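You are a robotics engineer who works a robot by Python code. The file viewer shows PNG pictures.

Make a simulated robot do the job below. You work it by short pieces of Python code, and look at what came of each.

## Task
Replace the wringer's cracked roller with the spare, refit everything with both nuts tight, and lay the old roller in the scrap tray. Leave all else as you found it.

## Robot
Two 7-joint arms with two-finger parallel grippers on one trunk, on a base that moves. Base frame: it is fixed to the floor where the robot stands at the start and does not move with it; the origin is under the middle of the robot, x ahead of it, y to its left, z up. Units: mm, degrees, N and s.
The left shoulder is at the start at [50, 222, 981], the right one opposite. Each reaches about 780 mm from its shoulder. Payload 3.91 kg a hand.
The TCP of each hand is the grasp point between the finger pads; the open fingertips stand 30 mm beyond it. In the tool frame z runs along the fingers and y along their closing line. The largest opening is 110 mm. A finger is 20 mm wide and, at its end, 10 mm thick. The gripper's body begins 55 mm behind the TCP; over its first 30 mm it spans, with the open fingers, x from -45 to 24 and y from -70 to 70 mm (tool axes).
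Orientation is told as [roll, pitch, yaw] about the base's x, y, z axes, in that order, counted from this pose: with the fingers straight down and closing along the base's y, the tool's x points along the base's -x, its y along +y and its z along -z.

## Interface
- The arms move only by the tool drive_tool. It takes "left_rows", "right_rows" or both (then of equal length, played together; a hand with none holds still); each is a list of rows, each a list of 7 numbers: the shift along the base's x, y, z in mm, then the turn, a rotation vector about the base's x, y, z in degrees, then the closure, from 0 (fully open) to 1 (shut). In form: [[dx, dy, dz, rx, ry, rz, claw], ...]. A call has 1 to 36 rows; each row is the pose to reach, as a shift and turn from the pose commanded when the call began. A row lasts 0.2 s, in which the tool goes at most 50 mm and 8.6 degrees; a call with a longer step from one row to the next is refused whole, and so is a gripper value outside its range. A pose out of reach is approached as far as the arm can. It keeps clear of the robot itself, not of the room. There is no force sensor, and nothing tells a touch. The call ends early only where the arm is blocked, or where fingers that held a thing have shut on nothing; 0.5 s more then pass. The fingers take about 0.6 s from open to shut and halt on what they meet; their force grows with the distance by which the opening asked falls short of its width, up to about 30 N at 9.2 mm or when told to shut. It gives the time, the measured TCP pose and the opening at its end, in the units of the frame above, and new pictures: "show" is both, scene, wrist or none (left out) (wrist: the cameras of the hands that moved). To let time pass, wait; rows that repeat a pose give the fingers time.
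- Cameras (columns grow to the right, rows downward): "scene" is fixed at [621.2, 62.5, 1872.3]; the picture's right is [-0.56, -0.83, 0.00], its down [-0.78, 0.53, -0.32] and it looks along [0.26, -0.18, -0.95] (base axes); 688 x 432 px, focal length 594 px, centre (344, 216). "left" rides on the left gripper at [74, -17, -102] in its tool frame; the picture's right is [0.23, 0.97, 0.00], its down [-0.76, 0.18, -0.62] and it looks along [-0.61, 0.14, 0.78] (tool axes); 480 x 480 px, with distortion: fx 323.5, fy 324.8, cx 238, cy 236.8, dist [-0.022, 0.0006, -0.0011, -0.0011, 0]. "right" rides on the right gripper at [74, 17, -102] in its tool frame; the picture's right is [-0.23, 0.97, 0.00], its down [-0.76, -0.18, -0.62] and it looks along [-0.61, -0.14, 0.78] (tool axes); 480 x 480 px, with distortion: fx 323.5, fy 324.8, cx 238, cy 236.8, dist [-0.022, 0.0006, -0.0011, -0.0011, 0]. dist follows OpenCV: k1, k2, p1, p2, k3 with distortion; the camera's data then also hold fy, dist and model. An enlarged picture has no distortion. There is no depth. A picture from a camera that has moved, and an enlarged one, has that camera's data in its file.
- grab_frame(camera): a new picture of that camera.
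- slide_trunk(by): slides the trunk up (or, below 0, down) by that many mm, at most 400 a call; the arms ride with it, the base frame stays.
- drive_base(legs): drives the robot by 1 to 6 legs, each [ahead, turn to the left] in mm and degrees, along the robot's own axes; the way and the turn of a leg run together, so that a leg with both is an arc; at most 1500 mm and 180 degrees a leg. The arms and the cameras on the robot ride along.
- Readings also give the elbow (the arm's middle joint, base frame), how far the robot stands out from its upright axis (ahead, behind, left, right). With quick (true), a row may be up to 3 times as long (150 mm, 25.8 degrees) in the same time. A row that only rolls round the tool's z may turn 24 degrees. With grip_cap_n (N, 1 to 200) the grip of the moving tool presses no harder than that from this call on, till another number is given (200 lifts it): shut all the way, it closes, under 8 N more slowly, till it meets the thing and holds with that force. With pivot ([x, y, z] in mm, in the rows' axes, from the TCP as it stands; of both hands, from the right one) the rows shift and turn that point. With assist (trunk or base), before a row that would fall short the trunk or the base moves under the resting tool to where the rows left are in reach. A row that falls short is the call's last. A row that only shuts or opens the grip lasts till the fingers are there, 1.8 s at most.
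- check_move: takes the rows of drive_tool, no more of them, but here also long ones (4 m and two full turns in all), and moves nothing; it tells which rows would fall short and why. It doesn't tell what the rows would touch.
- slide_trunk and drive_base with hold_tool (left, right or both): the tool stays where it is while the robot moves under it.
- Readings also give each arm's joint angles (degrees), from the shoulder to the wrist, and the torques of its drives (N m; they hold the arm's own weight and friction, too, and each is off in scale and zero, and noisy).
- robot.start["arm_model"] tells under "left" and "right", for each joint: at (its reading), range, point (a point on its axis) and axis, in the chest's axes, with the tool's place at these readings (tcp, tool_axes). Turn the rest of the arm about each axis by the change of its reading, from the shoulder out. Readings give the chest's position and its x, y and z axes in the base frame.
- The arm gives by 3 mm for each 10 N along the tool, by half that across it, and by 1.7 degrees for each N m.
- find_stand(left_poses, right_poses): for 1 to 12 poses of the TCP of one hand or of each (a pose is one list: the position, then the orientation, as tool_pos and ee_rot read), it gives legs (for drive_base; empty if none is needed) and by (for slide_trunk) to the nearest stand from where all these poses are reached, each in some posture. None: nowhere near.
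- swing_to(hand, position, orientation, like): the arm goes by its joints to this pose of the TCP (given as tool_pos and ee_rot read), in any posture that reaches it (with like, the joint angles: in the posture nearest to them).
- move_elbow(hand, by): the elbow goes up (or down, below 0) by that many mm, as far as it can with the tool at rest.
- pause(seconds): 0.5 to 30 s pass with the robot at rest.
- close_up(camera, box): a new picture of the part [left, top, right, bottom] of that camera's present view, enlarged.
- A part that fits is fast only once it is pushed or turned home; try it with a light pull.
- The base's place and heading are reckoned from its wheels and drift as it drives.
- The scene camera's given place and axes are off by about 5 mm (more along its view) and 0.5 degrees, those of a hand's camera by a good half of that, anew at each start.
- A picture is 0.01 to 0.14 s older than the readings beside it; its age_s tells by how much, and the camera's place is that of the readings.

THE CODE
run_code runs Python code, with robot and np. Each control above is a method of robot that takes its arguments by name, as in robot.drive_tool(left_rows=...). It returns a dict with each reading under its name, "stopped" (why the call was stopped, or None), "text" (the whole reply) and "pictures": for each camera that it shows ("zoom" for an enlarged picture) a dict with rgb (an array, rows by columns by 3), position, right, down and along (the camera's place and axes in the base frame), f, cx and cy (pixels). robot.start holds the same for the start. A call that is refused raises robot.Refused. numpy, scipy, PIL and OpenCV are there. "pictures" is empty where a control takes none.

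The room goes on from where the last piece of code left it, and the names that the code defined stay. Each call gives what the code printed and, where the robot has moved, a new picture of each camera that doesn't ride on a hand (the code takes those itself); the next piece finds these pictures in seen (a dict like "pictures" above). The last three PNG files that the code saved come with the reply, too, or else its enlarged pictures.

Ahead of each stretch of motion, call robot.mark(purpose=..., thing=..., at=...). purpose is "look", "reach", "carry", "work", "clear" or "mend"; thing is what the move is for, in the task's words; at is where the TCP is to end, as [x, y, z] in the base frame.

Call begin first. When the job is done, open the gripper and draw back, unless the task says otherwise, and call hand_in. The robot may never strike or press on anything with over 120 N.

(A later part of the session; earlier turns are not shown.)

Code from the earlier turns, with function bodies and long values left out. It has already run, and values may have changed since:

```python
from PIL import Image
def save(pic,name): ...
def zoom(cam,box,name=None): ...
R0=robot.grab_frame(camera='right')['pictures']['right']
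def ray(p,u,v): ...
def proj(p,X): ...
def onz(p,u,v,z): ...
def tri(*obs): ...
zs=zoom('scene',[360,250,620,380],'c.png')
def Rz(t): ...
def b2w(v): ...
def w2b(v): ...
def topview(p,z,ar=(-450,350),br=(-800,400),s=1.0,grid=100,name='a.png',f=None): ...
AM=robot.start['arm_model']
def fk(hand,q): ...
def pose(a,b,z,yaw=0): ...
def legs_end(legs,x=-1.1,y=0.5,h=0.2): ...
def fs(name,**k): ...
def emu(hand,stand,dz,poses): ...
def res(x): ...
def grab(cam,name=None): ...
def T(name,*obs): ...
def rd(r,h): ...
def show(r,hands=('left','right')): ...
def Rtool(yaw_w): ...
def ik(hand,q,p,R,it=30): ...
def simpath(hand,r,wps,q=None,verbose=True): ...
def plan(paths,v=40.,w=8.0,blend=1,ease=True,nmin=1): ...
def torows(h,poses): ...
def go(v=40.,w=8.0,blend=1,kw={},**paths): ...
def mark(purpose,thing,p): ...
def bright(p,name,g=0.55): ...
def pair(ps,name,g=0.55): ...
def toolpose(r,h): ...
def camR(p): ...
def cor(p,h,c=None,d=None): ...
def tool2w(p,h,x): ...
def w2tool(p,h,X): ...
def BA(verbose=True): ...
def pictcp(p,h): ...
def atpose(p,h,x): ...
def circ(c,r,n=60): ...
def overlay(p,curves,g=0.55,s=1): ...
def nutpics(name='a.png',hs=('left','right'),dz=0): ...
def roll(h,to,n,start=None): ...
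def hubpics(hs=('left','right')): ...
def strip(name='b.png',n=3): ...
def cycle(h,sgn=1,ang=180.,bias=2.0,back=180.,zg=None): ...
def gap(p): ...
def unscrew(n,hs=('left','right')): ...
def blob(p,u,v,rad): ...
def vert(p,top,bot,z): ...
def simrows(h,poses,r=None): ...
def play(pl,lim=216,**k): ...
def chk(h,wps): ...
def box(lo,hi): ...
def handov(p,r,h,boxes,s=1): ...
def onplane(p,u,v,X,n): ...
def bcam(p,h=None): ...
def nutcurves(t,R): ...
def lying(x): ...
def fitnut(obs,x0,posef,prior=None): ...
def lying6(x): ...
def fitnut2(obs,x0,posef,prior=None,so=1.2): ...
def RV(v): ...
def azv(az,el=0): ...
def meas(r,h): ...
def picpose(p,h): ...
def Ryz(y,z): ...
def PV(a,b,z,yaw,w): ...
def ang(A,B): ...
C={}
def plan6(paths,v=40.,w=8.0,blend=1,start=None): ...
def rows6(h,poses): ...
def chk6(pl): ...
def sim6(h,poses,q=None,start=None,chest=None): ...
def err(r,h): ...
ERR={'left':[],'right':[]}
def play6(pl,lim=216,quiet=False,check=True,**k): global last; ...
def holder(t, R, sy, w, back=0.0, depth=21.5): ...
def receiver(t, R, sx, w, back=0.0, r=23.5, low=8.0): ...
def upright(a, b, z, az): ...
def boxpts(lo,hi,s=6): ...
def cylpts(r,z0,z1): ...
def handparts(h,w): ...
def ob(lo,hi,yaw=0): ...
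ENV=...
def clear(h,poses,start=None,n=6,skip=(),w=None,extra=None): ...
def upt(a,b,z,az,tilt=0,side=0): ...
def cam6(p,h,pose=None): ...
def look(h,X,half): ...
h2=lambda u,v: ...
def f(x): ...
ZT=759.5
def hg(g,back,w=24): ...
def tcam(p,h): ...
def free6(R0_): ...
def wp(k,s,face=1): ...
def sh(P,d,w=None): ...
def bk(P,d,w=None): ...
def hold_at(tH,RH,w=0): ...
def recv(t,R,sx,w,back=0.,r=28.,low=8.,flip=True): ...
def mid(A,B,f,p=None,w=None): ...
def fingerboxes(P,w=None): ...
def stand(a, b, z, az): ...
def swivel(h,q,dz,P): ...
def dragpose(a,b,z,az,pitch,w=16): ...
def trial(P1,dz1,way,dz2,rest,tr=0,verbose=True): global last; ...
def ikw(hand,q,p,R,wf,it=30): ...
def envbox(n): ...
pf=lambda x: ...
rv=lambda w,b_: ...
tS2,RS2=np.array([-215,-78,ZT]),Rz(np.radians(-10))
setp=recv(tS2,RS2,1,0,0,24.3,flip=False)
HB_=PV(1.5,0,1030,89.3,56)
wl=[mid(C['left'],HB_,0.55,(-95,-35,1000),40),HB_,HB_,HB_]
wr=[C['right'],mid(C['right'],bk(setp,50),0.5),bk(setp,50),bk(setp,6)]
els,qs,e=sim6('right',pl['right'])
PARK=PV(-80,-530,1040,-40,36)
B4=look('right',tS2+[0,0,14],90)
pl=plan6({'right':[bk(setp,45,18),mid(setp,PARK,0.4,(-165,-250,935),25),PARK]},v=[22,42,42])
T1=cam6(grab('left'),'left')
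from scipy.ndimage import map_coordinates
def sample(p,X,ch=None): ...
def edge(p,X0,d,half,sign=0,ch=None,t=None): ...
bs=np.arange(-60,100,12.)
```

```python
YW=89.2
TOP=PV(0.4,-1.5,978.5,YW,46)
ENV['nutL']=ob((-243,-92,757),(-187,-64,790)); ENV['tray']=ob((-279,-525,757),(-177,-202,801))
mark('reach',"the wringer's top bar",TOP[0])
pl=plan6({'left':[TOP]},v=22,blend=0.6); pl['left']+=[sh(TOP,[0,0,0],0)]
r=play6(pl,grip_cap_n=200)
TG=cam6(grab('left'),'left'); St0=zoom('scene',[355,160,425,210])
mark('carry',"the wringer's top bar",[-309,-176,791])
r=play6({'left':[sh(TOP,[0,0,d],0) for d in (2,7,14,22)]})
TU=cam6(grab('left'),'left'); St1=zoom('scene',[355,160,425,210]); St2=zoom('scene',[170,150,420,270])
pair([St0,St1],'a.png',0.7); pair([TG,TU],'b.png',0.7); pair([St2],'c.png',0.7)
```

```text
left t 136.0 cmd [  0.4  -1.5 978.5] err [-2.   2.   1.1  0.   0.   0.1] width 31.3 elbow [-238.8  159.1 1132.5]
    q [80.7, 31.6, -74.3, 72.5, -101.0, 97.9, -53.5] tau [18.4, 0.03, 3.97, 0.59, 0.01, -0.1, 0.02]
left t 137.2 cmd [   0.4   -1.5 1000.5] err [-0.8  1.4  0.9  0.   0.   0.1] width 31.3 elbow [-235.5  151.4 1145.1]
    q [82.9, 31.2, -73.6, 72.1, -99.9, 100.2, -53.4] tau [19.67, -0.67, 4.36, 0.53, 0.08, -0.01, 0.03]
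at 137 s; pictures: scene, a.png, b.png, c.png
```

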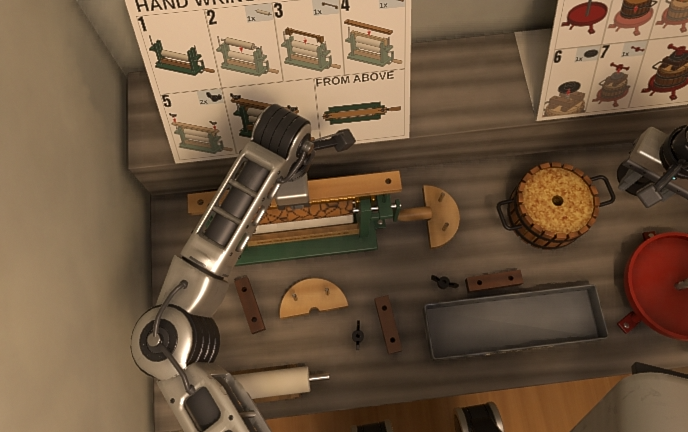

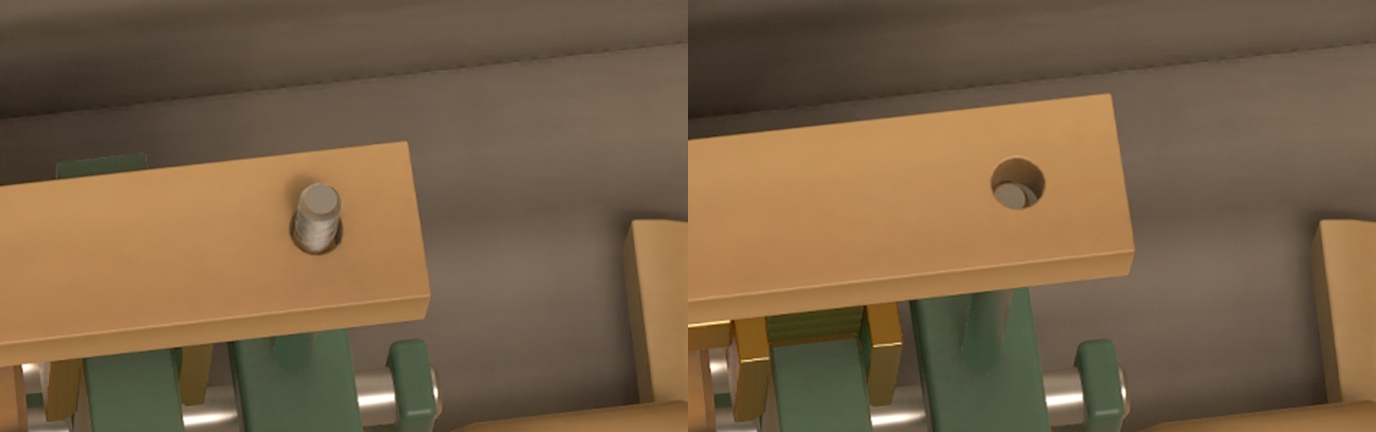

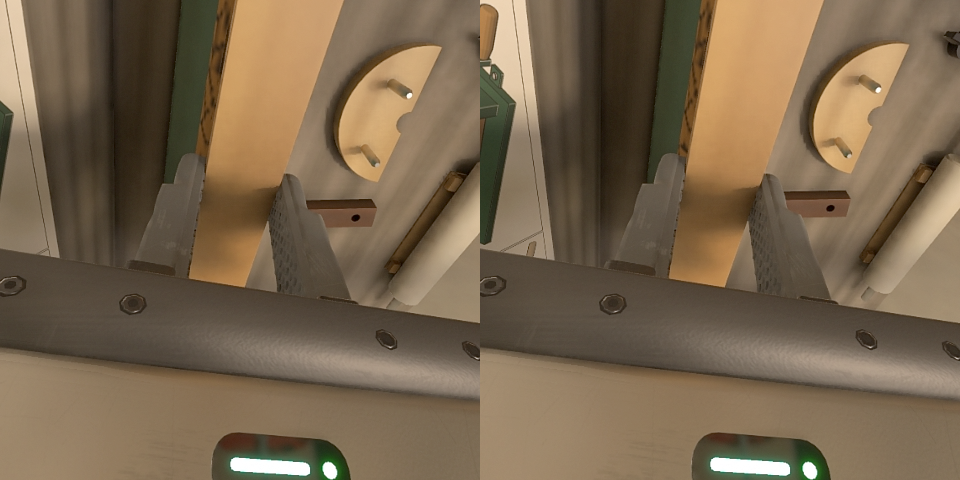

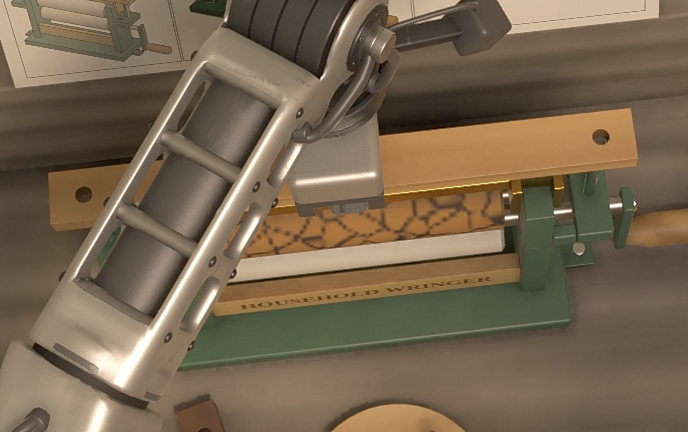

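```python
St1L=zoom('scene',[170,180,240,230])
TSP=PV(-309,-177,791,90,0)
barload=boxpts((-174,-16,18),(174,16,31.5))
wl=[sh(TOP,[0,0,46],0),PV(-75,-50,1020,YW,0),PV(-285,-170,875,90,0),sh(TSP,[0,0,45]),sh(TSP,[0,0,6])]
pl=plan6({'left':wl},v=[14,35,40,30,20],blend=0.8); print(len(pl['left']))
del ENV['topbar']
clear('left',pl['left'][2:],start=pl['left'][1],w=32,extra=barload,n=8)
els,qs,e=sim6('left',pl['left']); print(els[:,1].max(),els[-1],qs[-1],e); print(chk6(pl))
```

```text
17
left clearances [(6.0, 'load', 'bench'), (11.0, 'load', 'tray'), (11.8, 'load', 'studL'), (11.8, 'load', 'studR'), (16.9, 'load', 'spare'), (28.4, 'finger-1', 'blockK'), (37.0, 'load', 'cradle'), (39.8, 'load', 'rollers')]
174.4319529473389 [-272.7  109.  1000.7] [  53.6   21.8  -98.5  121.3 -130.2   89.8   10.3] 4.481041915949822e-06
every row is in reach
at 137 s; pictures: scene, 385_zoom.png
```

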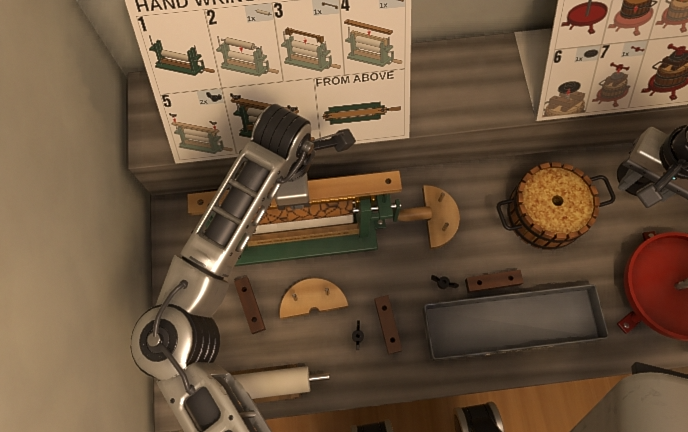

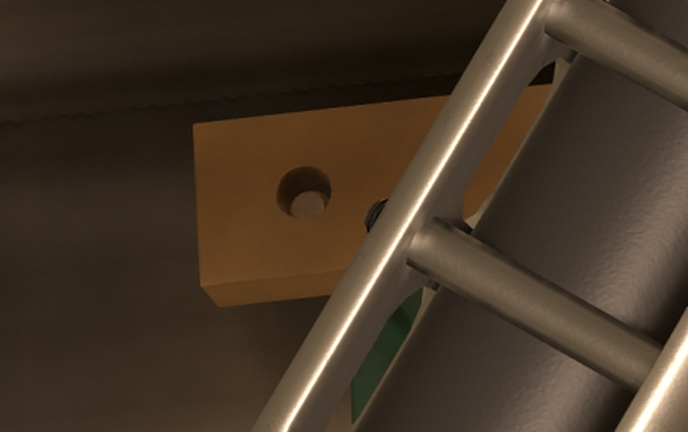

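```python
r=play6(pl)
T2=cam6(grab('left'),'left')
Sw=zoom('scene',[190,165,410,265]); Sb_=zoom('scene',[300,320,540,420])
Image.fromarray(overlay(T2,[envbox('tray'),envbox('blockK'),[(-340,b,ZT) for b in(-250,-200,-150,-100)]],0.7)).save('a.png'); pair([Sw],'b.png',0.7); pair([Sb_],'c.png',0.7)
```

```text
left t 140.9 cmd [-309. -177.  797.] err [-0.1  2.  -1.6 -0.4  0.  -0.1] width 31.3 elbow [-266.2  110.1 1013.3]
    q [56.8, 21.9, -101.6, 121.5, -128.9, 86.9, 11.8] tau [10.44, -1.2, 3.23, 3.38, -0.03, -0.17, 0.01]
at 141 s; pictures: scene, a.png, b.png, c.png
```

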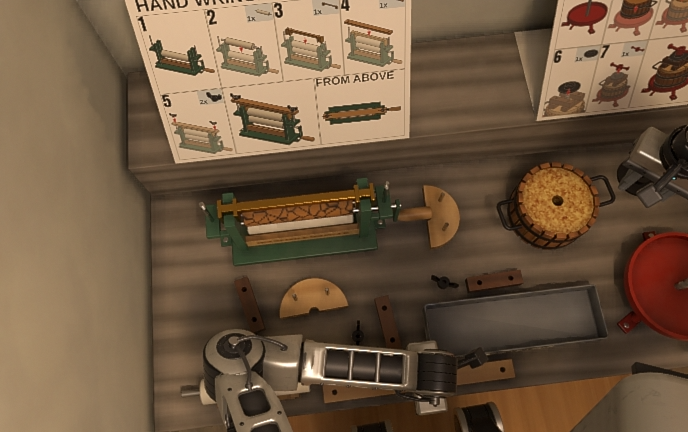

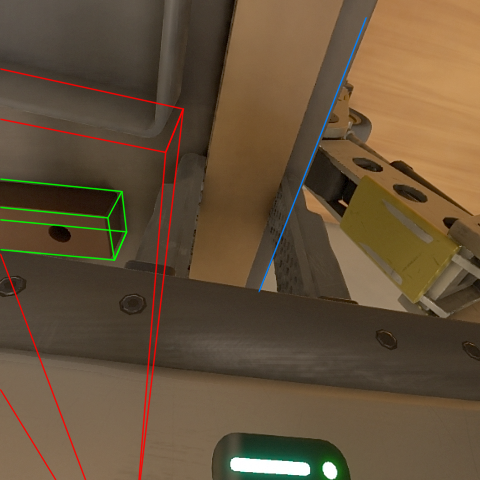

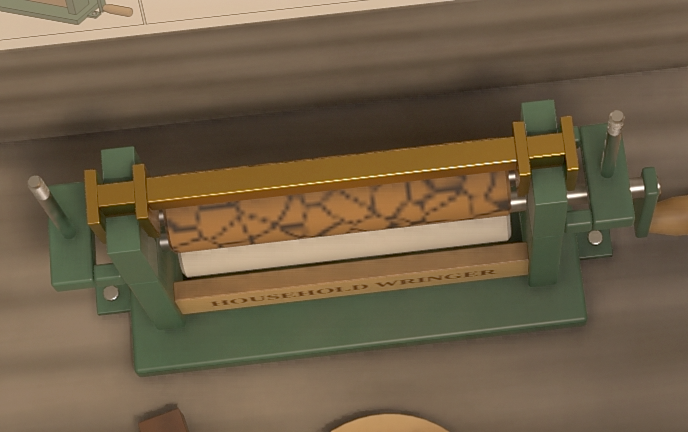

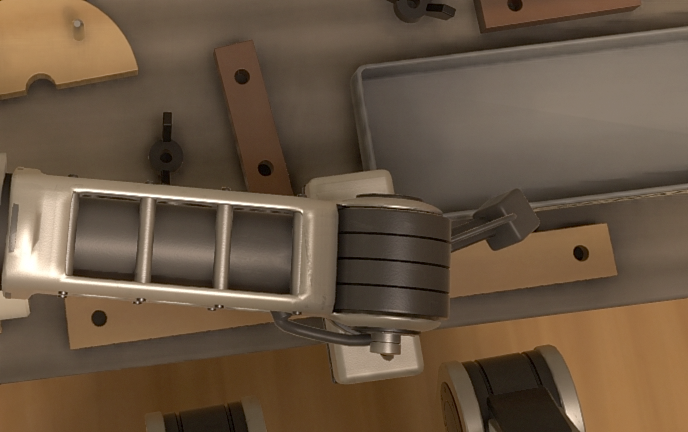

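```python
SbL=zoom('scene',[195,185,265,235]); SbR=zoom('scene',[335,170,405,220]); pair([SbL,SbR],'b.png',0.6)
r=play6({'left':[sh(TSP,[0,0,2.5]),TSP]},quiet=True); print(err(r,'left'),r['left_joint torques'])
T3=cam6(grab('left'),'left'); Sb2=zoom('scene',[460,345,530,395])
mark('clear',"the wringer's top bar",sh(TSP,[0,0,60])[0])
r=play6({'left':[sh(TSP,[0,0,0],43)]},quiet=True); print(err(r,'left'),r['left_joint torques'])
T4=cam6(grab('left'),'left'); Sb3=zoom('scene',[460,345,530,395]); pair([Sb2,Sb3],'c.png',0.7)
ENV['topbar']=ob((-326,-352,757),(-292,-2,773)); ENV['bearing']=ob((-15,-132,900),(16,132,947)); ENV['rollers']=ob((-24,-106,838),(24,106,929))
BH=PV(0.4,-1.5,1000,YW,34)
mark('reach','the bearing bar',[0.4,-1.5,965])
pl=plan6({'left':[sh(TSP,[0,0,55],43),PV(-275,-165,885,90,43),PV(-70,-45,1010,YW,34),BH]},v=[25,40,42,35],blend=0.8)
clear('left',pl['left'][1:],start=pl['left'][0])
r=play6(pl)
T5=cam6(grab('left'),'left'); T5z=look('left',[0,-20,947],110)
pair([T5,T5z],'a.png',0.7)
```

```text
[ 0.3  2.1  1.3 -0.  -0.2 -0.1] [8.33, -1.19, 2.25, 1.87, -0.01, -0.6, -0.02]
[ 0.4  1.  -0.6 -0.  -0.1 -0.1] [9.96, -1.33, 2.82, 3.18, -0.1, -0.15, 0.05]
left clearances [(5.5, 'finger+1', 'topbar'), (15.0, 'finger-1', 'tray'), (16.7, 'finger+1', 'bench'), (23.0, 'finger-1', 'bearing'), (23.1, 'finger-1', 'stubs'), (27.0, 'finger-1', 'blockK')]
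left t 145.6 cmd [   0.4   -1.5 1000. ] err [-1.7  1.5  1.5  0.   0.3  0. ] width 33.2 elbow [-238.4  158.6 1152.6]
    q [84.8, 31.7, -77.1, 72.1, -97.2, 98.4, -53.2] tau [18.92, 0.21, 3.91, 0.26, -0.07, -0.24, 0.05]
at 146 s; pictures: scene, b.png, c.png, a.png
```

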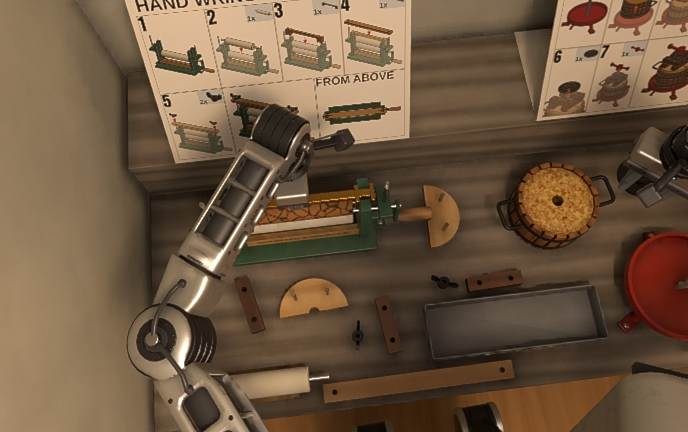

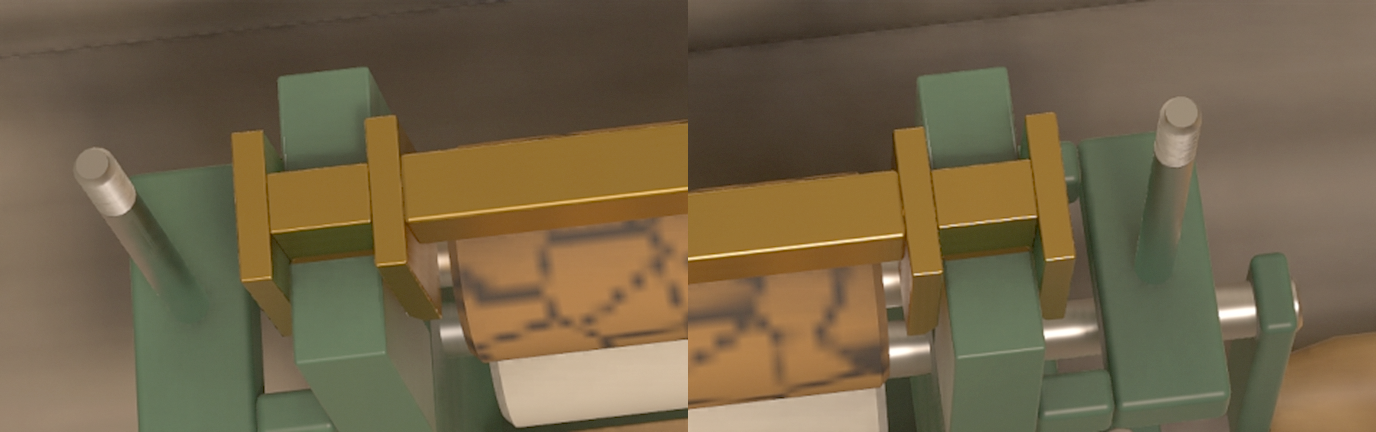

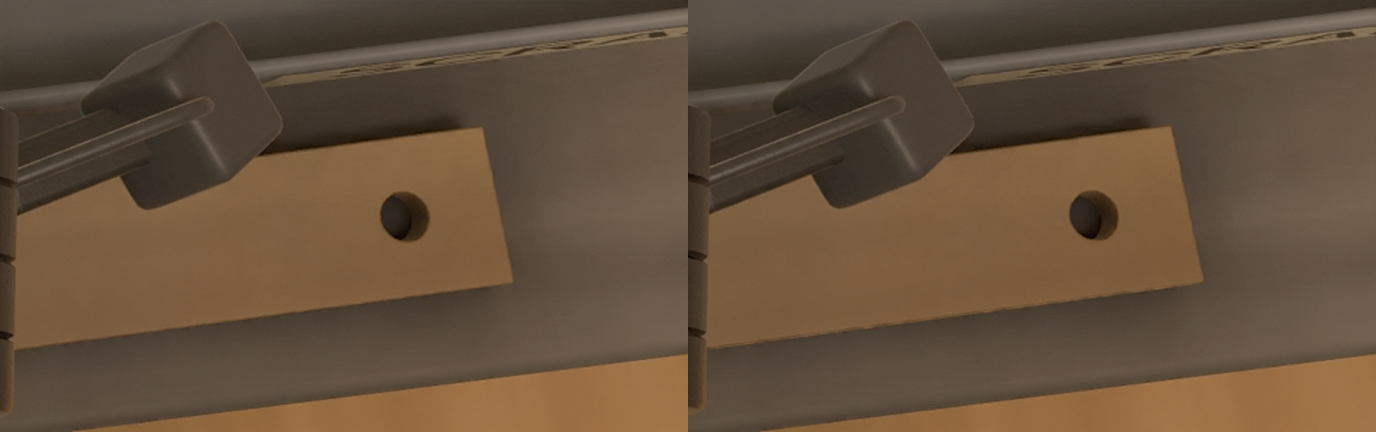

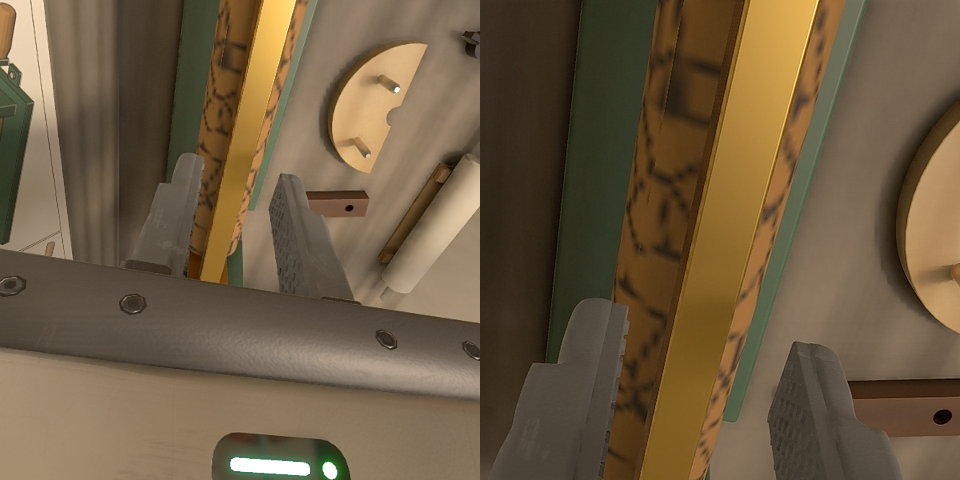

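```python
bs=np.arange(-60,30,10.)
e1=np.array([edge(T5z,[7,b,947],[1,0,0],2.5,-1,t=[0,3,0])[0] for b in bs]); e2=np.array([edge(T5z,[-7,b,947],[1,0,0],2.5,1,ch=[-0.3,1,-1.2],t=[0,3,0])[0] for b in bs])
pf_=np.polyfit(bs,(e1+e2)/2,1); print('centre',round(pf_[1],2),'yaw',round(-np.degrees(pf_[0]),2),e1,e2)
sl,sr=bcam(SbL),bcam(SbR)
print('flange',vert(sl,(376,265),(412,319),947),vert(sr,(1043-688,261),(1040-688,318),947),vert(sr,(914-688,276),(909-688,334),947))
print('beam',vert(sl,(409,221),(420,242),947),'outer corners',onz(sl,243,281,947),onz(sl,233,133,947),onz(sr,1074-688,258,947),onz(sr,1054-688,113,947))
print('tongue',onz(sl,268,175,947),onz(sl,274,235,947),onz(sl,371,223,947))
print('studs',onz(sl,93,162,973.5),onz(sr,1180-688,111,973.5))
print('post tops',onz(sl,297,362,931),onz(sl,385,353,931),onz(sl,278,77,931),onz(sr,957-688,356,931),onz(sr,1043-688,347,931),onz(sr,1005-688,68,931))
```

```text
centre -0.03 yaw -1.22 [4.9 5.  6.2 6.3 6.5 6.6 6.8 7.  7.1] [-7.8 -7.6 -7.5 -7.4 -7.2 -7.  -6.8 -6.7 -6.6]
flange (array([-18.2, 104.6, 947. ]), np.float64(34.985745098019734)) (array([ -17.8, -123.6,  947. ]), np.float64(32.6458402131874)) (array([-17.9, -98.6, 947. ]), np.float64(33.86952267030174))
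beam (array([-10.1,  97.9, 947. ]), np.float64(12.455202418258589)) outer corners [-18.5 129.9 947. ] [ 11.7 130.3 947. ] [ -17.9 -129.6  947. ] [  12.2 -129.7  947. ]
tongue [  2.4 124.1 947. ] [ -9.9 123.6 947. ] [ -9.7 105.1 947. ]
studs [ -1.3 151.6 973.5] [  -0.4 -150.8  973.5]
post tops [-30.4 123.4 931. ] [-30.6 106.4 931. ] [ 28.6 123.9 931. ] [ -29.6 -105.9  931. ] [ -29.7 -122.7  931. ] [  29.1 -122.9  931. ]
at 146 s; pictures: none, as the robot has not moved
```

```python
BEAR=PV(-0.3,-1.5,964.5,YW,28)
pl=plan6({'left':[BEAR]},v=20,blend=0.6); pl['left']+=[sh(BEAR,[0,0,0],0)]
r=play6(pl)
BG=cam6(grab('left'),'left'); Sg0=zoom('scene',[335,165,405,215])
mark('carry','the bearing bar',[-98,-200,815])
r=play6({'left':[sh(BEAR,[0,0,d],0) for d in (2,8,16,24)]})
BU=cam6(grab('left'),'left'); Sg1=zoom('scene',[335,165,405,215]); Sg1L=zoom('scene',[195,180,265,230])
print(proj(cam6(R0,'right'),[0,-120,940]))
Rv=look('right',[0,-120,940],45)
pair([Sg0,Sg1],'a.png',0.7); pair([BG,BU,Rv],'b.png',0.7)
```

```text
left t 147.0 cmd [ -0.3  -1.5 964.5] err [ 0.1  0.7 -0.9  0.   0.2  0.1] width 13.9 elbow [-241.   157.6 1136.2]
    q [81.4, 31.8, -78.4, 72.1, -99.1, 94.5, -53.3] tau [18.28, -0.25, 4.06, 0.35, 0.01, -0.11, 0.02]
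left t 148.1 cmd [ -0.3  -1.5 988.5] err [ 0.5  0.4  0.4  0.   0.3 -0. ] width 13.9 elbow [-235.1  157.  1146.3]
    q [83.6, 31.8, -77.5, 72.3, -97.9, 97.0, -53.1] tau [22.93, -0.66, 5.54, 0.13, 0.06, 0.02, 0.04]
[ 67517.4 -62319. ]
at 148 s; pictures: scene, a.png, b.png
```

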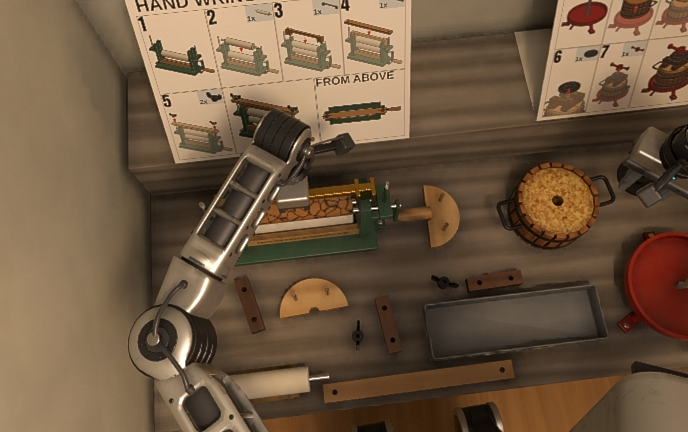

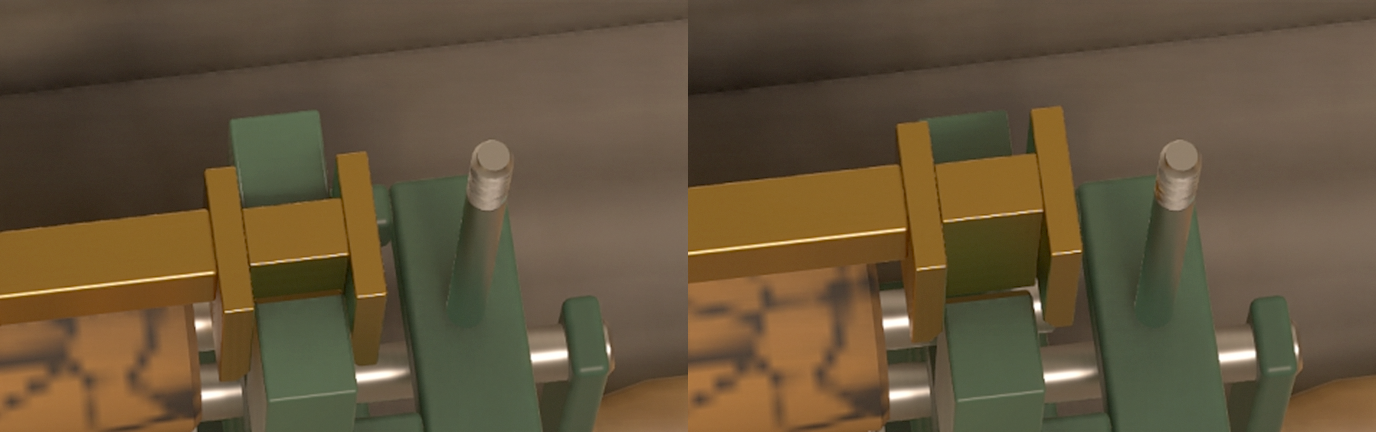

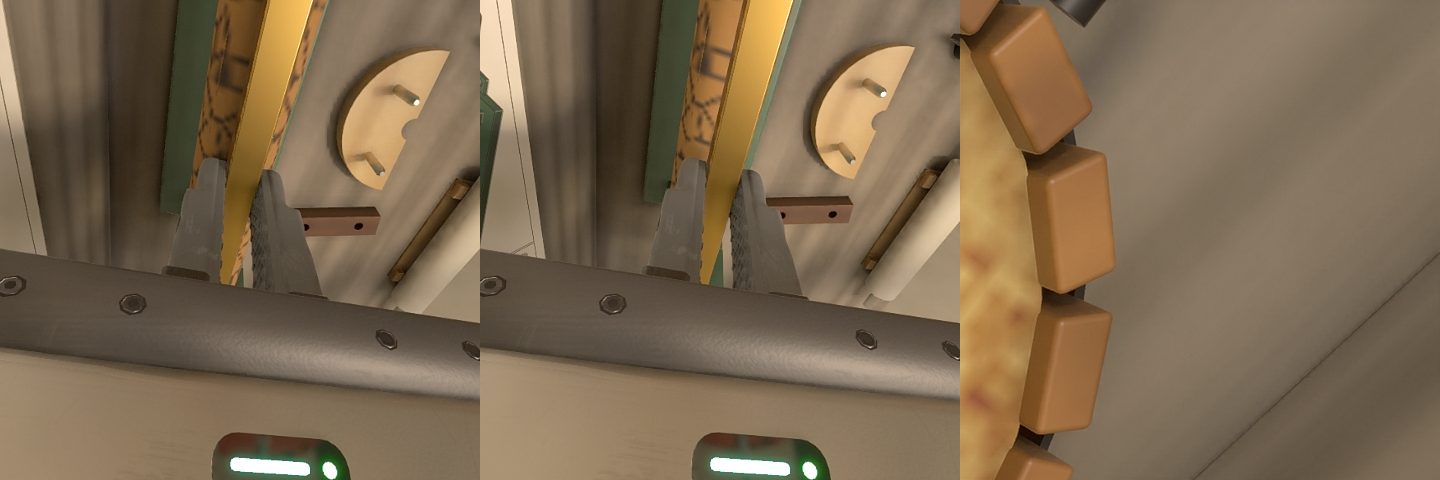

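```python
del ENV['bearing']; ENV['stubs']=ob((-14,-131,853),(15,131,912))
ENV['discR']=ob((-69,-307,757),(58,-241,780),-3); ENV['nutR']=ob((-140,-279,757),(-134,-223,790),-28); ENV['nutRh']=ob((-149,-263,757),(-125,-239,777))
bearload=np.vstack([boxpts((-131,-7,17),(131,7,32)),boxpts((-131,-15,17),(-97,15,55)),boxpts((97,-15,17),(131,15,55))])
BSP=PV(-100,-203,815,90,0)
wl=[sh(BEAR,[0,0,48],0),PV(-70,-10,1008,YW,0),PV(-102,-180,910,90,0),sh(BSP,[0,0,45]),sh(BSP,[0,0,8])]
pl=plan6({'left':wl},v=[14,30,38,28,18],blend=0.8); print(len(pl['left']))
clear('left',pl['left'][2:],start=pl['left'][1],w=14,extra=bearload,n=9)
r=play6(pl)
B6=cam6(grab('left'),'left'); Sh=zoom('scene',[330,225,500,310]); Sh1=zoom('scene',[330,250,380,290])
pair([B6],'a.png',0.7); pair([Sh,Sh1],'b.png',0.7)
```

```text
15
left clearances [(4.0, 'load', 'discM'), (8.5, 'load', 'bench'), (12.4, 'load', 'studR'), (14.3, 'load', 'nutR'), (14.5, 'load', 'discR'), (18.0, 'housing', 'brR'), (18.5, 'load', 'studL'), (19.0, 'load', 'blockM'), (20.8, 'load', 'postL')]
left t 151.6 cmd [-100. -203.  823.] err [ 0.1  0.2 -0.3  0.2  0.2  0. ] width 13.9 elbow [-227.8   54.8 1056. ]
    q [67.2, 10.6, -89.1, 79.1, -111.4, 82.9, -22.2] tau [19.77, -2.16, 5.61, 1.92, 0.08, -0.15, -0.02]
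at 152 s; pictures: scene, a.png, b.png
```

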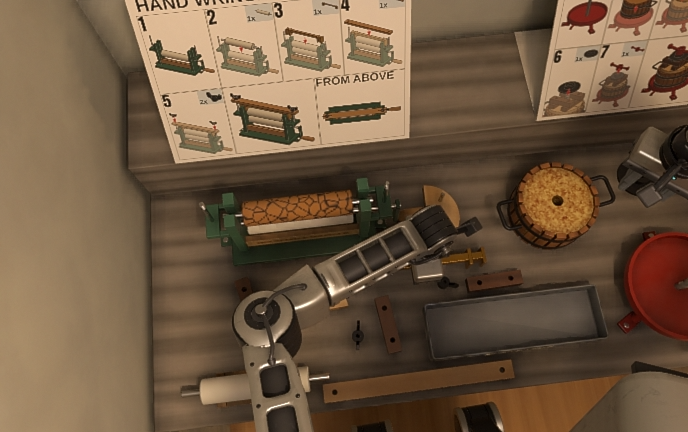

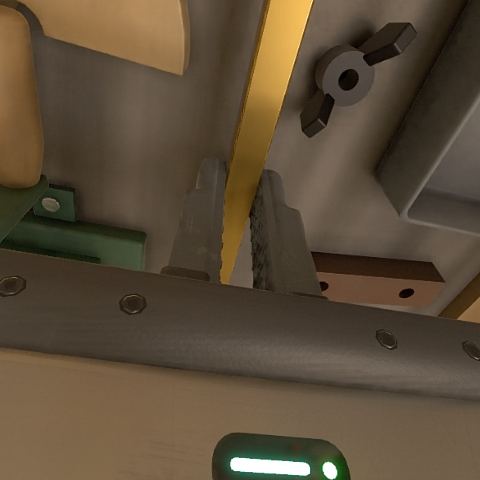

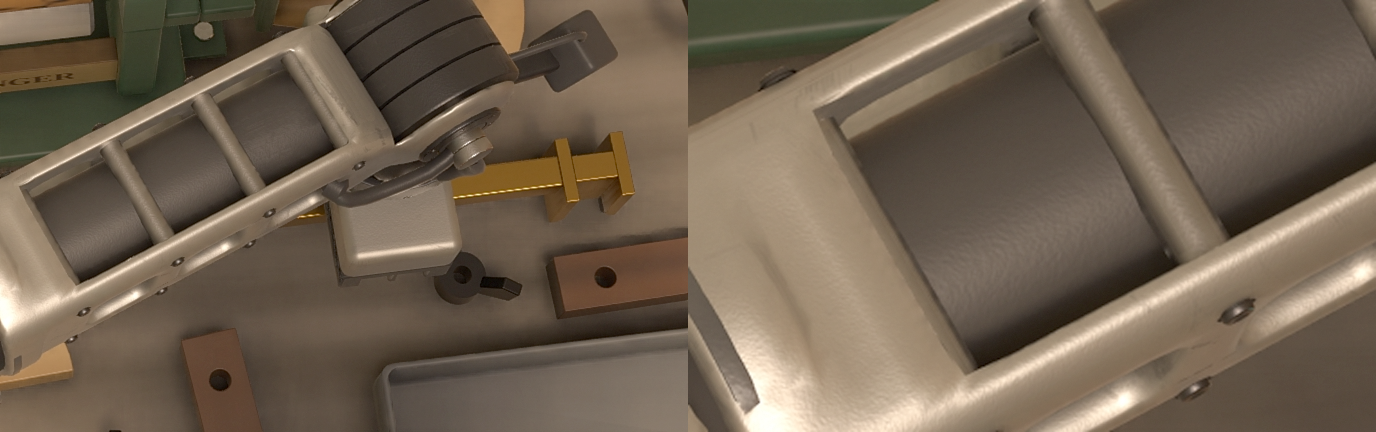

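```python
SrL=zoom('scene',[195,185,265,235]); SrR=zoom('scene',[335,170,405,220]); pair([SrL,SrR],'b.png',0.6)
Sk0=zoom('scene',[450,238,505,275])
r=play6({'left':[sh(BSP,[0,0,3]),sh(BSP,[0,0,-0.5])]})
Sk1=zoom('scene',[450,238,505,275]); pair([Sk0,Sk1],'a.png',0.6)
```

```text
left t 152.1 cmd [-100.  -203.   814.5] err [-0.1 -0.1  4.4  0.2  0.2  0. ] width 13.7 elbow [-224.9   52.4 1053.4]
    q [66.9, 10.4, -89.3, 78.5, -111.6, 82.4, -22.5] tau [13.26, -1.98, 2.98, 0.98, 0.09, -0.68, -0.02]
at 152 s; pictures: scene, b.png, a.png
```

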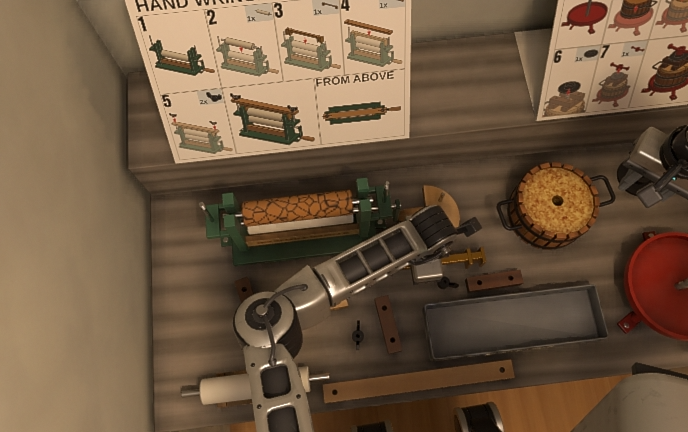

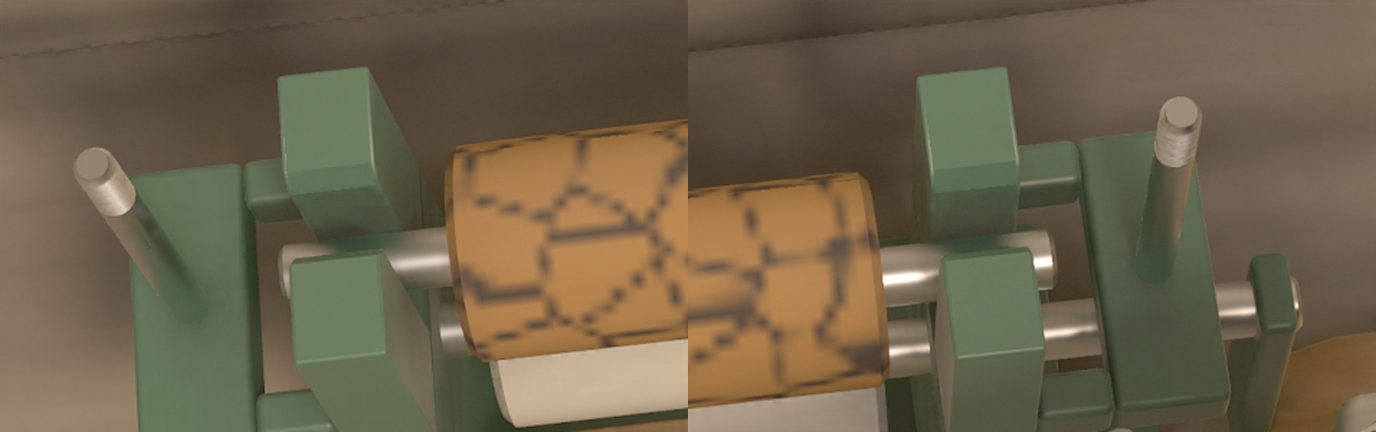

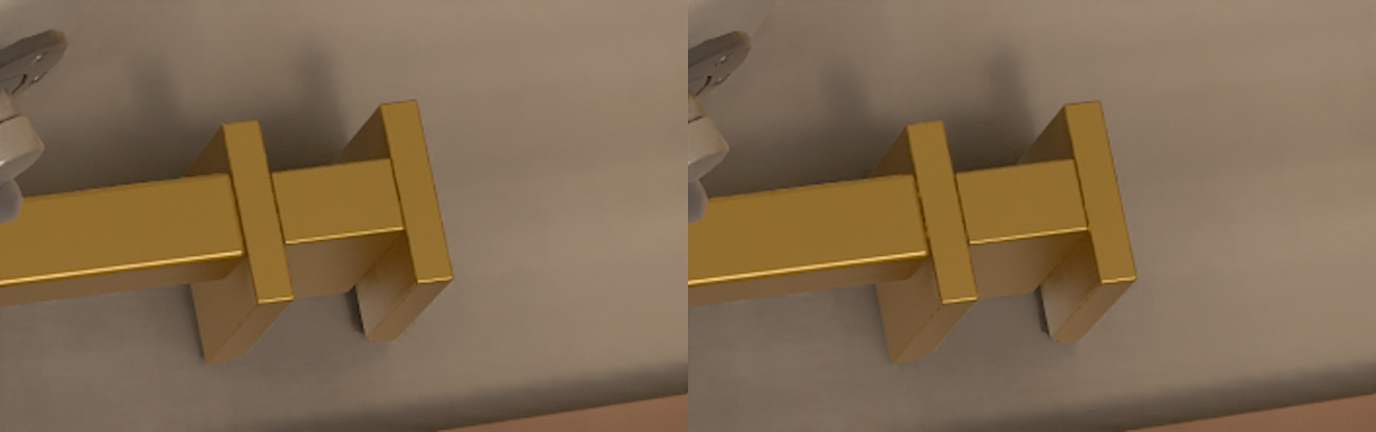

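```python
BSP=PV(-100,-203,818.5,90,0)
mark('clear','the bearing bar',sh(BSP,[0,0,50])[0])
r=play6({'left':[sh(BSP,[0,0,-0.5]),sh(BSP,[0,0,-0.5],26)]},quiet=True); print(err(r,'left'),r['left_joint torques'])
B7=cam6(grab('left'),'left'); Sk2=zoom('scene',[450,238,505,275])
ENV['bearing']=ob((-107,-300,790),(-93,-106,803)); ENV['bearingR']=ob((-115,-334,757),(-85,-300,803)); ENV['bearingL']=ob((-115,-106,757),(-85,-72,803))
RH_=PV(0,-1.5,975,YW,64)
mark('reach','the cracked roller',[0,-1.5,925])
pl=plan6({'left':[sh(BSP,[-4,0,50],26),PV(-100,-80,945,YW,50),PV(-30,-8,990,YW,64),RH_]},v=[25,42,40,25],blend=0.8)
clear('left',pl['left'][1:],start=pl['left'][0])
r=play6(pl)
O1=cam6(grab('left'),'left'); O1z=look('left',[0,-10,905],130); Sk3=zoom('scene',[450,238,505,275])
pair([O1,O1z],'a.png',0.7); pair([Sk2,Sk3],'b.png',0.6)
```

```text
[-0.5  0.  -0.6  0.1  0.1  0. ] [16.17, -1.7, 3.85, 1.17, -0.03, -0.18, 0.01]
left clearances [(4.8, 'finger-1', 'bearing'), (8.0, 'finger-1', 'rollers'), (18.3, 'finger+1', 'nutR'), (18.7, 'housing', 'brR'), (23.9, 'finger-1', 'postR'), (27.5, 'finger-1', 'stubs')]
left t 155.4 cmd [  0.   -1.5 975. ] err [-0.2  2.3 -0.1 -0.1  0.  -0.1] width 63.0 elbow [-240.4  159.  1140.8]
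    q [82.7, 32.2, -78.8, 72.7, -98.0, 95.0, -53.2] tau [18.25, -0.26, 3.93, 0.58, -0.05, -0.23, 0.04]
at 155 s; pictures: scene, a.png, b.png
```

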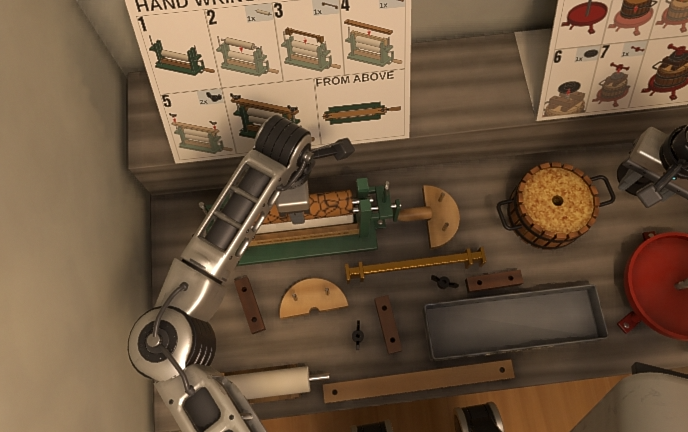

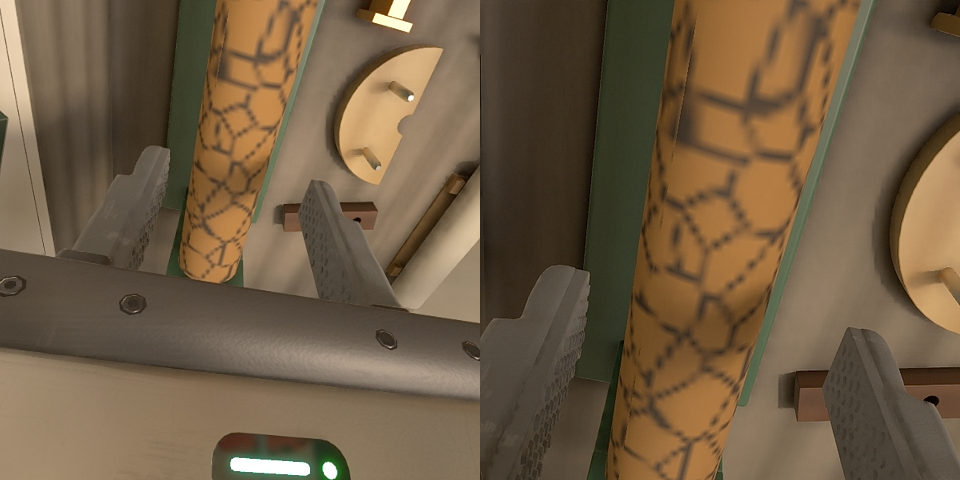

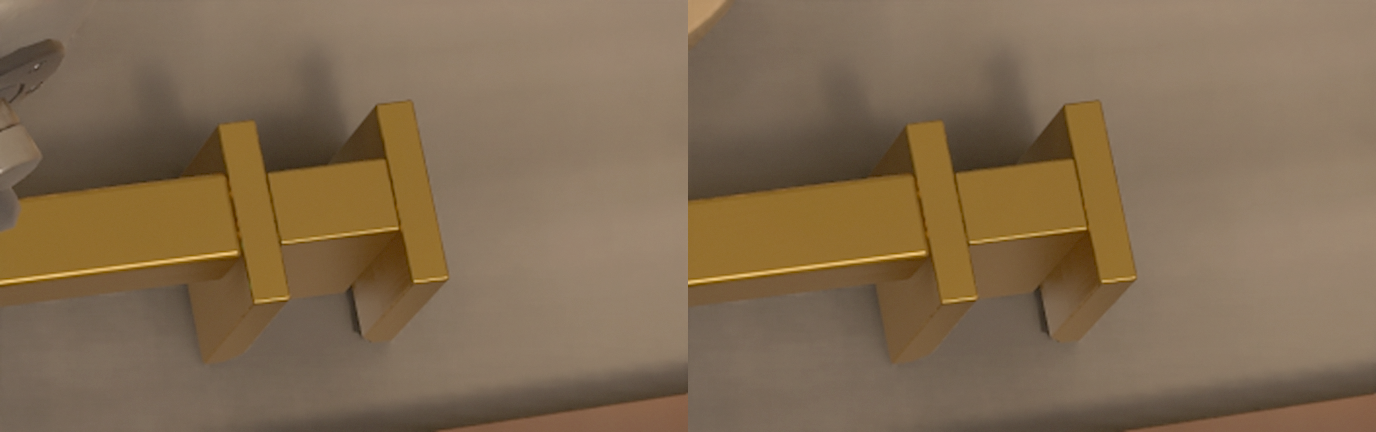

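```python
def cylfit(p,a0,z0,R,bs,ch,half=6):
    cam=p['position']; out=[]
    for b in bs:
        e1=edge(p,[a0+R,b,z0],[1,0,0],half,-1,ch=ch,t=[0,3,0]); e2=edge(p,[a0-R,b,z0],[1,0,0],half,1,ch=ch,t=[0,3,0])
        t1=np.arctan2(e1[0]-cam[0],cam[2]-z0); t2=np.arctan2(e2[0]-cam[0],cam[2]-z0); D=R/np.sin((t1-t2)/2); m=(t1+t2)/2
        out.append([b,cam[0]+D*np.sin(m),cam[2]-D*np.cos(m)])
    return np.array(out)
for R_ in (21,22): print(R_,cylfit(O1z,0,900,R_,np.arange(-60,50,15.),[1,-1,0]).T)
srl,srr=bcam(SrL),bcam(SrR)
print('axle ends',onplane(srl,281,272,[-0.8,0,0],[1,0,0]),onplane(srr,1055-688,259,[-0.4,0,0],[1,0,0]),'roller ends',onplane(srr,880-688,272,[-0.4,0,0],[1,0,0]))
print('roller dia (scene)',np.linalg.norm(onz(srr,780-688,182,901)-onz(srr,797-688,395,901))*np.cos(np.radians(20)))
print('tray rim',[w2b(onz(zs,u,v,801))[:2] for u,v in ((172,189),(193,335),(621,136),(656,274))])
print('tray corner by left cam',tri((T2,158,133),(T3,157,132))[0] if 0 else onz(T2,158,133,801),onz(B6,404,218,801))
```

```text
21 [[-60.  -45.  -30.  -15.    0.   15.   30.   45. ]
 [  1.9   2.1   2.2   2.4   2.5   2.7   2.9   3.1]
 [907.7 907.7 908.1 908.1 908.1 907.4 908.5 908.5]]
22 [[-60.  -45.  -30.  -15.    0.   15.   30.   45. ]
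 [  1.2   1.4   1.6   1.8   1.9   2.    2.3   2.5]
 [899.6 899.6 900.  900.  900.  899.3 900.5 900.5]]
axle ends [ -0.8 130.9 900.1] [  -0.4 -130.5  898.6] roller ends [ -0.4 -94.8 902.4]
roller dia (scene) 42.8923399872714
tray rim [array([-177.2, -207.2]), array([-275.2, -205.5]), array([-177. , -521.9]), array([-272. , -521.7])]
tray corner by left cam [-276.3 -207.7  801. ] [-180. -207.  801.]
at 155 s; pictures: none, as the robot has not moved
```

```python
ROL=PV(1.3,-1.5,921,YW,60)
pl=plan6({'left':[ROL]},v=22,blend=0.6); pl['left']+=[sh(ROL,[0,0,0],0)]
r=play6(pl)
OG=cam6(grab('left'),'left'); OGz=look('left',[0,-10,905],130); So0=zoom('scene',[335,170,405,220])
mark('carry','the cracked roller',[-226.5,-356,806])
r=play6({'left':[sh(ROL,[0,0,d],0) for d in (3,12,26,38)]})
OU=cam6(grab('left'),'left'); OUz=look('left',[0,-10,943],130); So1=zoom('scene',[335,170,405,220])
pair([OG,OU],'a.png',0.7); pair([So0,So1],'b.png',0.7)
print(cylfit(OGz,1.3,900,22,np.arange(-60,-15,10.),[1,-1,0]).T); print(cylfit(OUz,1.3,938,22,np.arange(-60,-15,10.),[1,-1,0]).T)
```

```text
left t 157.5 cmd [  1.3  -1.5 921. ] err [-2.8  1.7  0.7 -0.  -0.1 -0.1] width 43.6 elbow [-242.2  157.  1117.9]
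    q [77.8, 31.5, -80.7, 71.0, -100.8, 89.3, -54.1] tau [18.4, -0.32, 4.05, 0.26, 0.0, -0.06, 0.02]
left t 158.7 cmd [  1.3  -1.5 959. ] err [ 0.6  1.5 -0.2 -0.  -0.1 -0.1] width 43.6 elbow [-241.2  159.3 1133.4]
    q [81.4, 31.9, -79.3, 72.1, -98.9, 93.3, -53.6] tau [21.48, 0.04, 5.3, 0.18, 0.05, -0.09, 0.0]
[[-60.  -50.  -40.  -30.  -20. ]
 [ -4.7   1.    1.2   1.3   1.3]
 [880.7 898.3 898.4 898.4 898.6]]
[[-60.  -50.  -40.  -30.  -20. ]
 [ -4.7   1.    1.1   1.3   1.4]
 [918.7 936.3 936.6 936.4 936.9]]
at 159 s; pictures: scene, a.png, b.png
```

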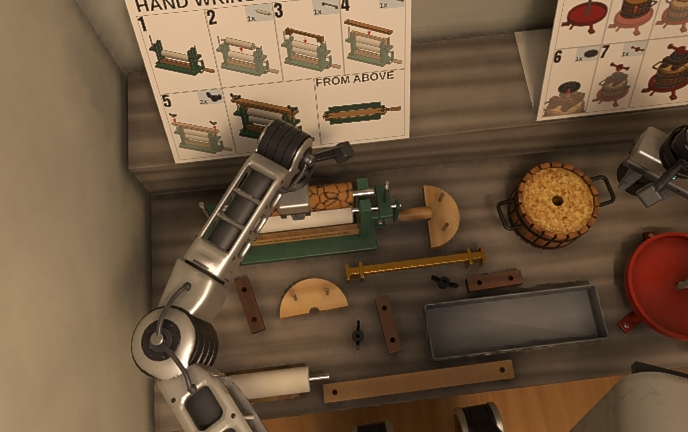

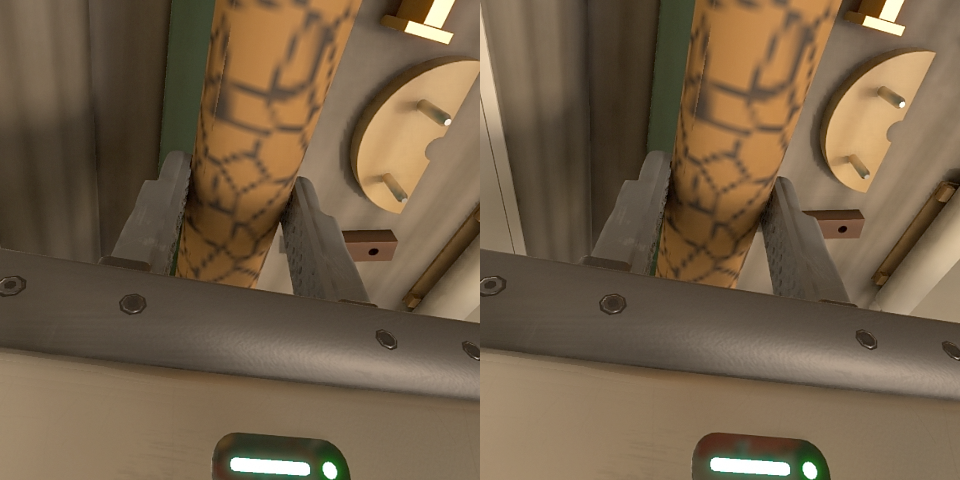

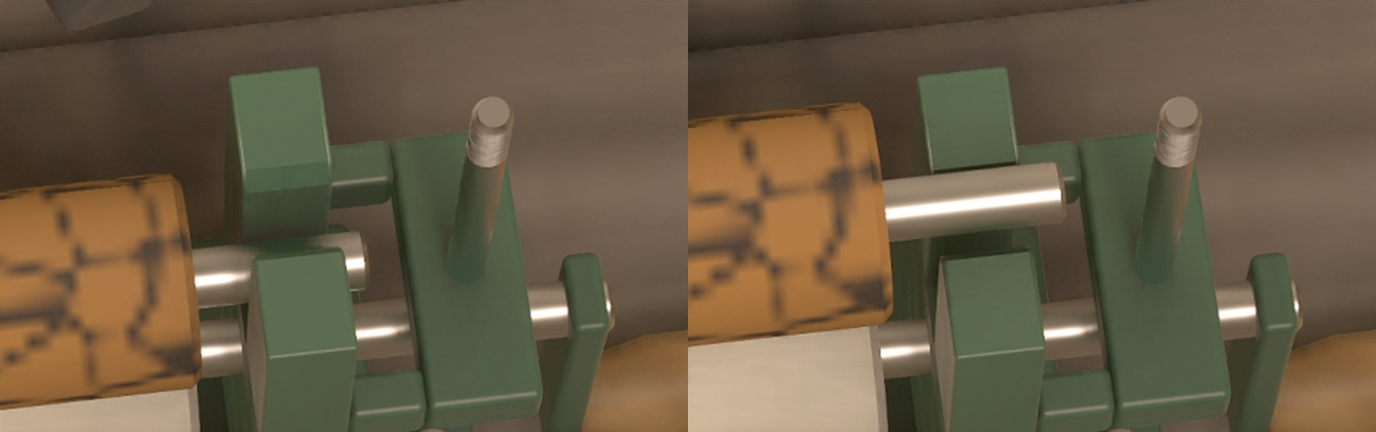

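```python
So1L=zoom('scene',[195,185,265,235])
def xcyl(r_,x0,x1,z): return cylpts(r_,x0,x1)[:,[2,1,0]]+[0,0,z]
rolload=np.vstack([xcyl(22,-95,95,22),xcyl(6,-131,131,22)])
ENV['rollers']=ob((-24,-106,830),(24,106,878)); ENV['stubs']=ob((-14,-131,848),(15,131,864))
TR=PV(-226.5,-356,807,90.3,0)
wl=[sh(ROL,[0,0,62],0),PV(-80,-15,980,YW,0),PV(-220,-335,890,90.3,0),sh(TR,[0,0,52])]
pl=plan6({'left':wl},v=[14,30,38,22],blend=0.8); print(len(pl['left']))
clear('left',pl['left'][2:],start=pl['left'][1],w=44,extra=rolload,n=7)
print(chk6({'left':pl['left']+[TR]}))
r=play6(pl)
O2=cam6(grab('left'),'left'); St=zoom('scene',[410,265,620,385])
rim=[(-177,-207,801),(-275.5,-206,801),(-273,-522,801),(-177,-522,801),(-177,-207,801)]
rim=np.vstack([np.linspace(rim[i],rim[i+1],12) for i in range(4)])
Image.fromarray(np.hstack([overlay(O2,[rim[rim[:,1]>-430][:20],rim[-9:]],0.7)[:432],overlay(bcam(St),[rim,box((-248.5,-486,801),(-204.5,-225,801))],0.7)])).save('a.png')
```

```text
18
left clearances [(6.9, 'load', 'postR'), (12.5, 'load', 'studR'), (13.8, 'load', 'postL'), (14.0, 'load', 'tray'), (18.6, 'load', 'studL'), (51.8, 'load', 'brR'), (54.8, 'load', 'brL')]
every row is in reach
left t 162.7 cmd [-226.5 -356.   859. ] err [-0.   2.1 -1.2 -0.1 -0.  -0.1] width 43.6 elbow [-227.8  -66.2 1060.7]
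    q [67.9, -12.5, -93.1, 81.6, -111.5, 88.5, 3.4] tau [14.65, -3.08, 5.25, 2.54, -0.02, -0.17, 0.0]
at 163 s; pictures: scene, a.png
```

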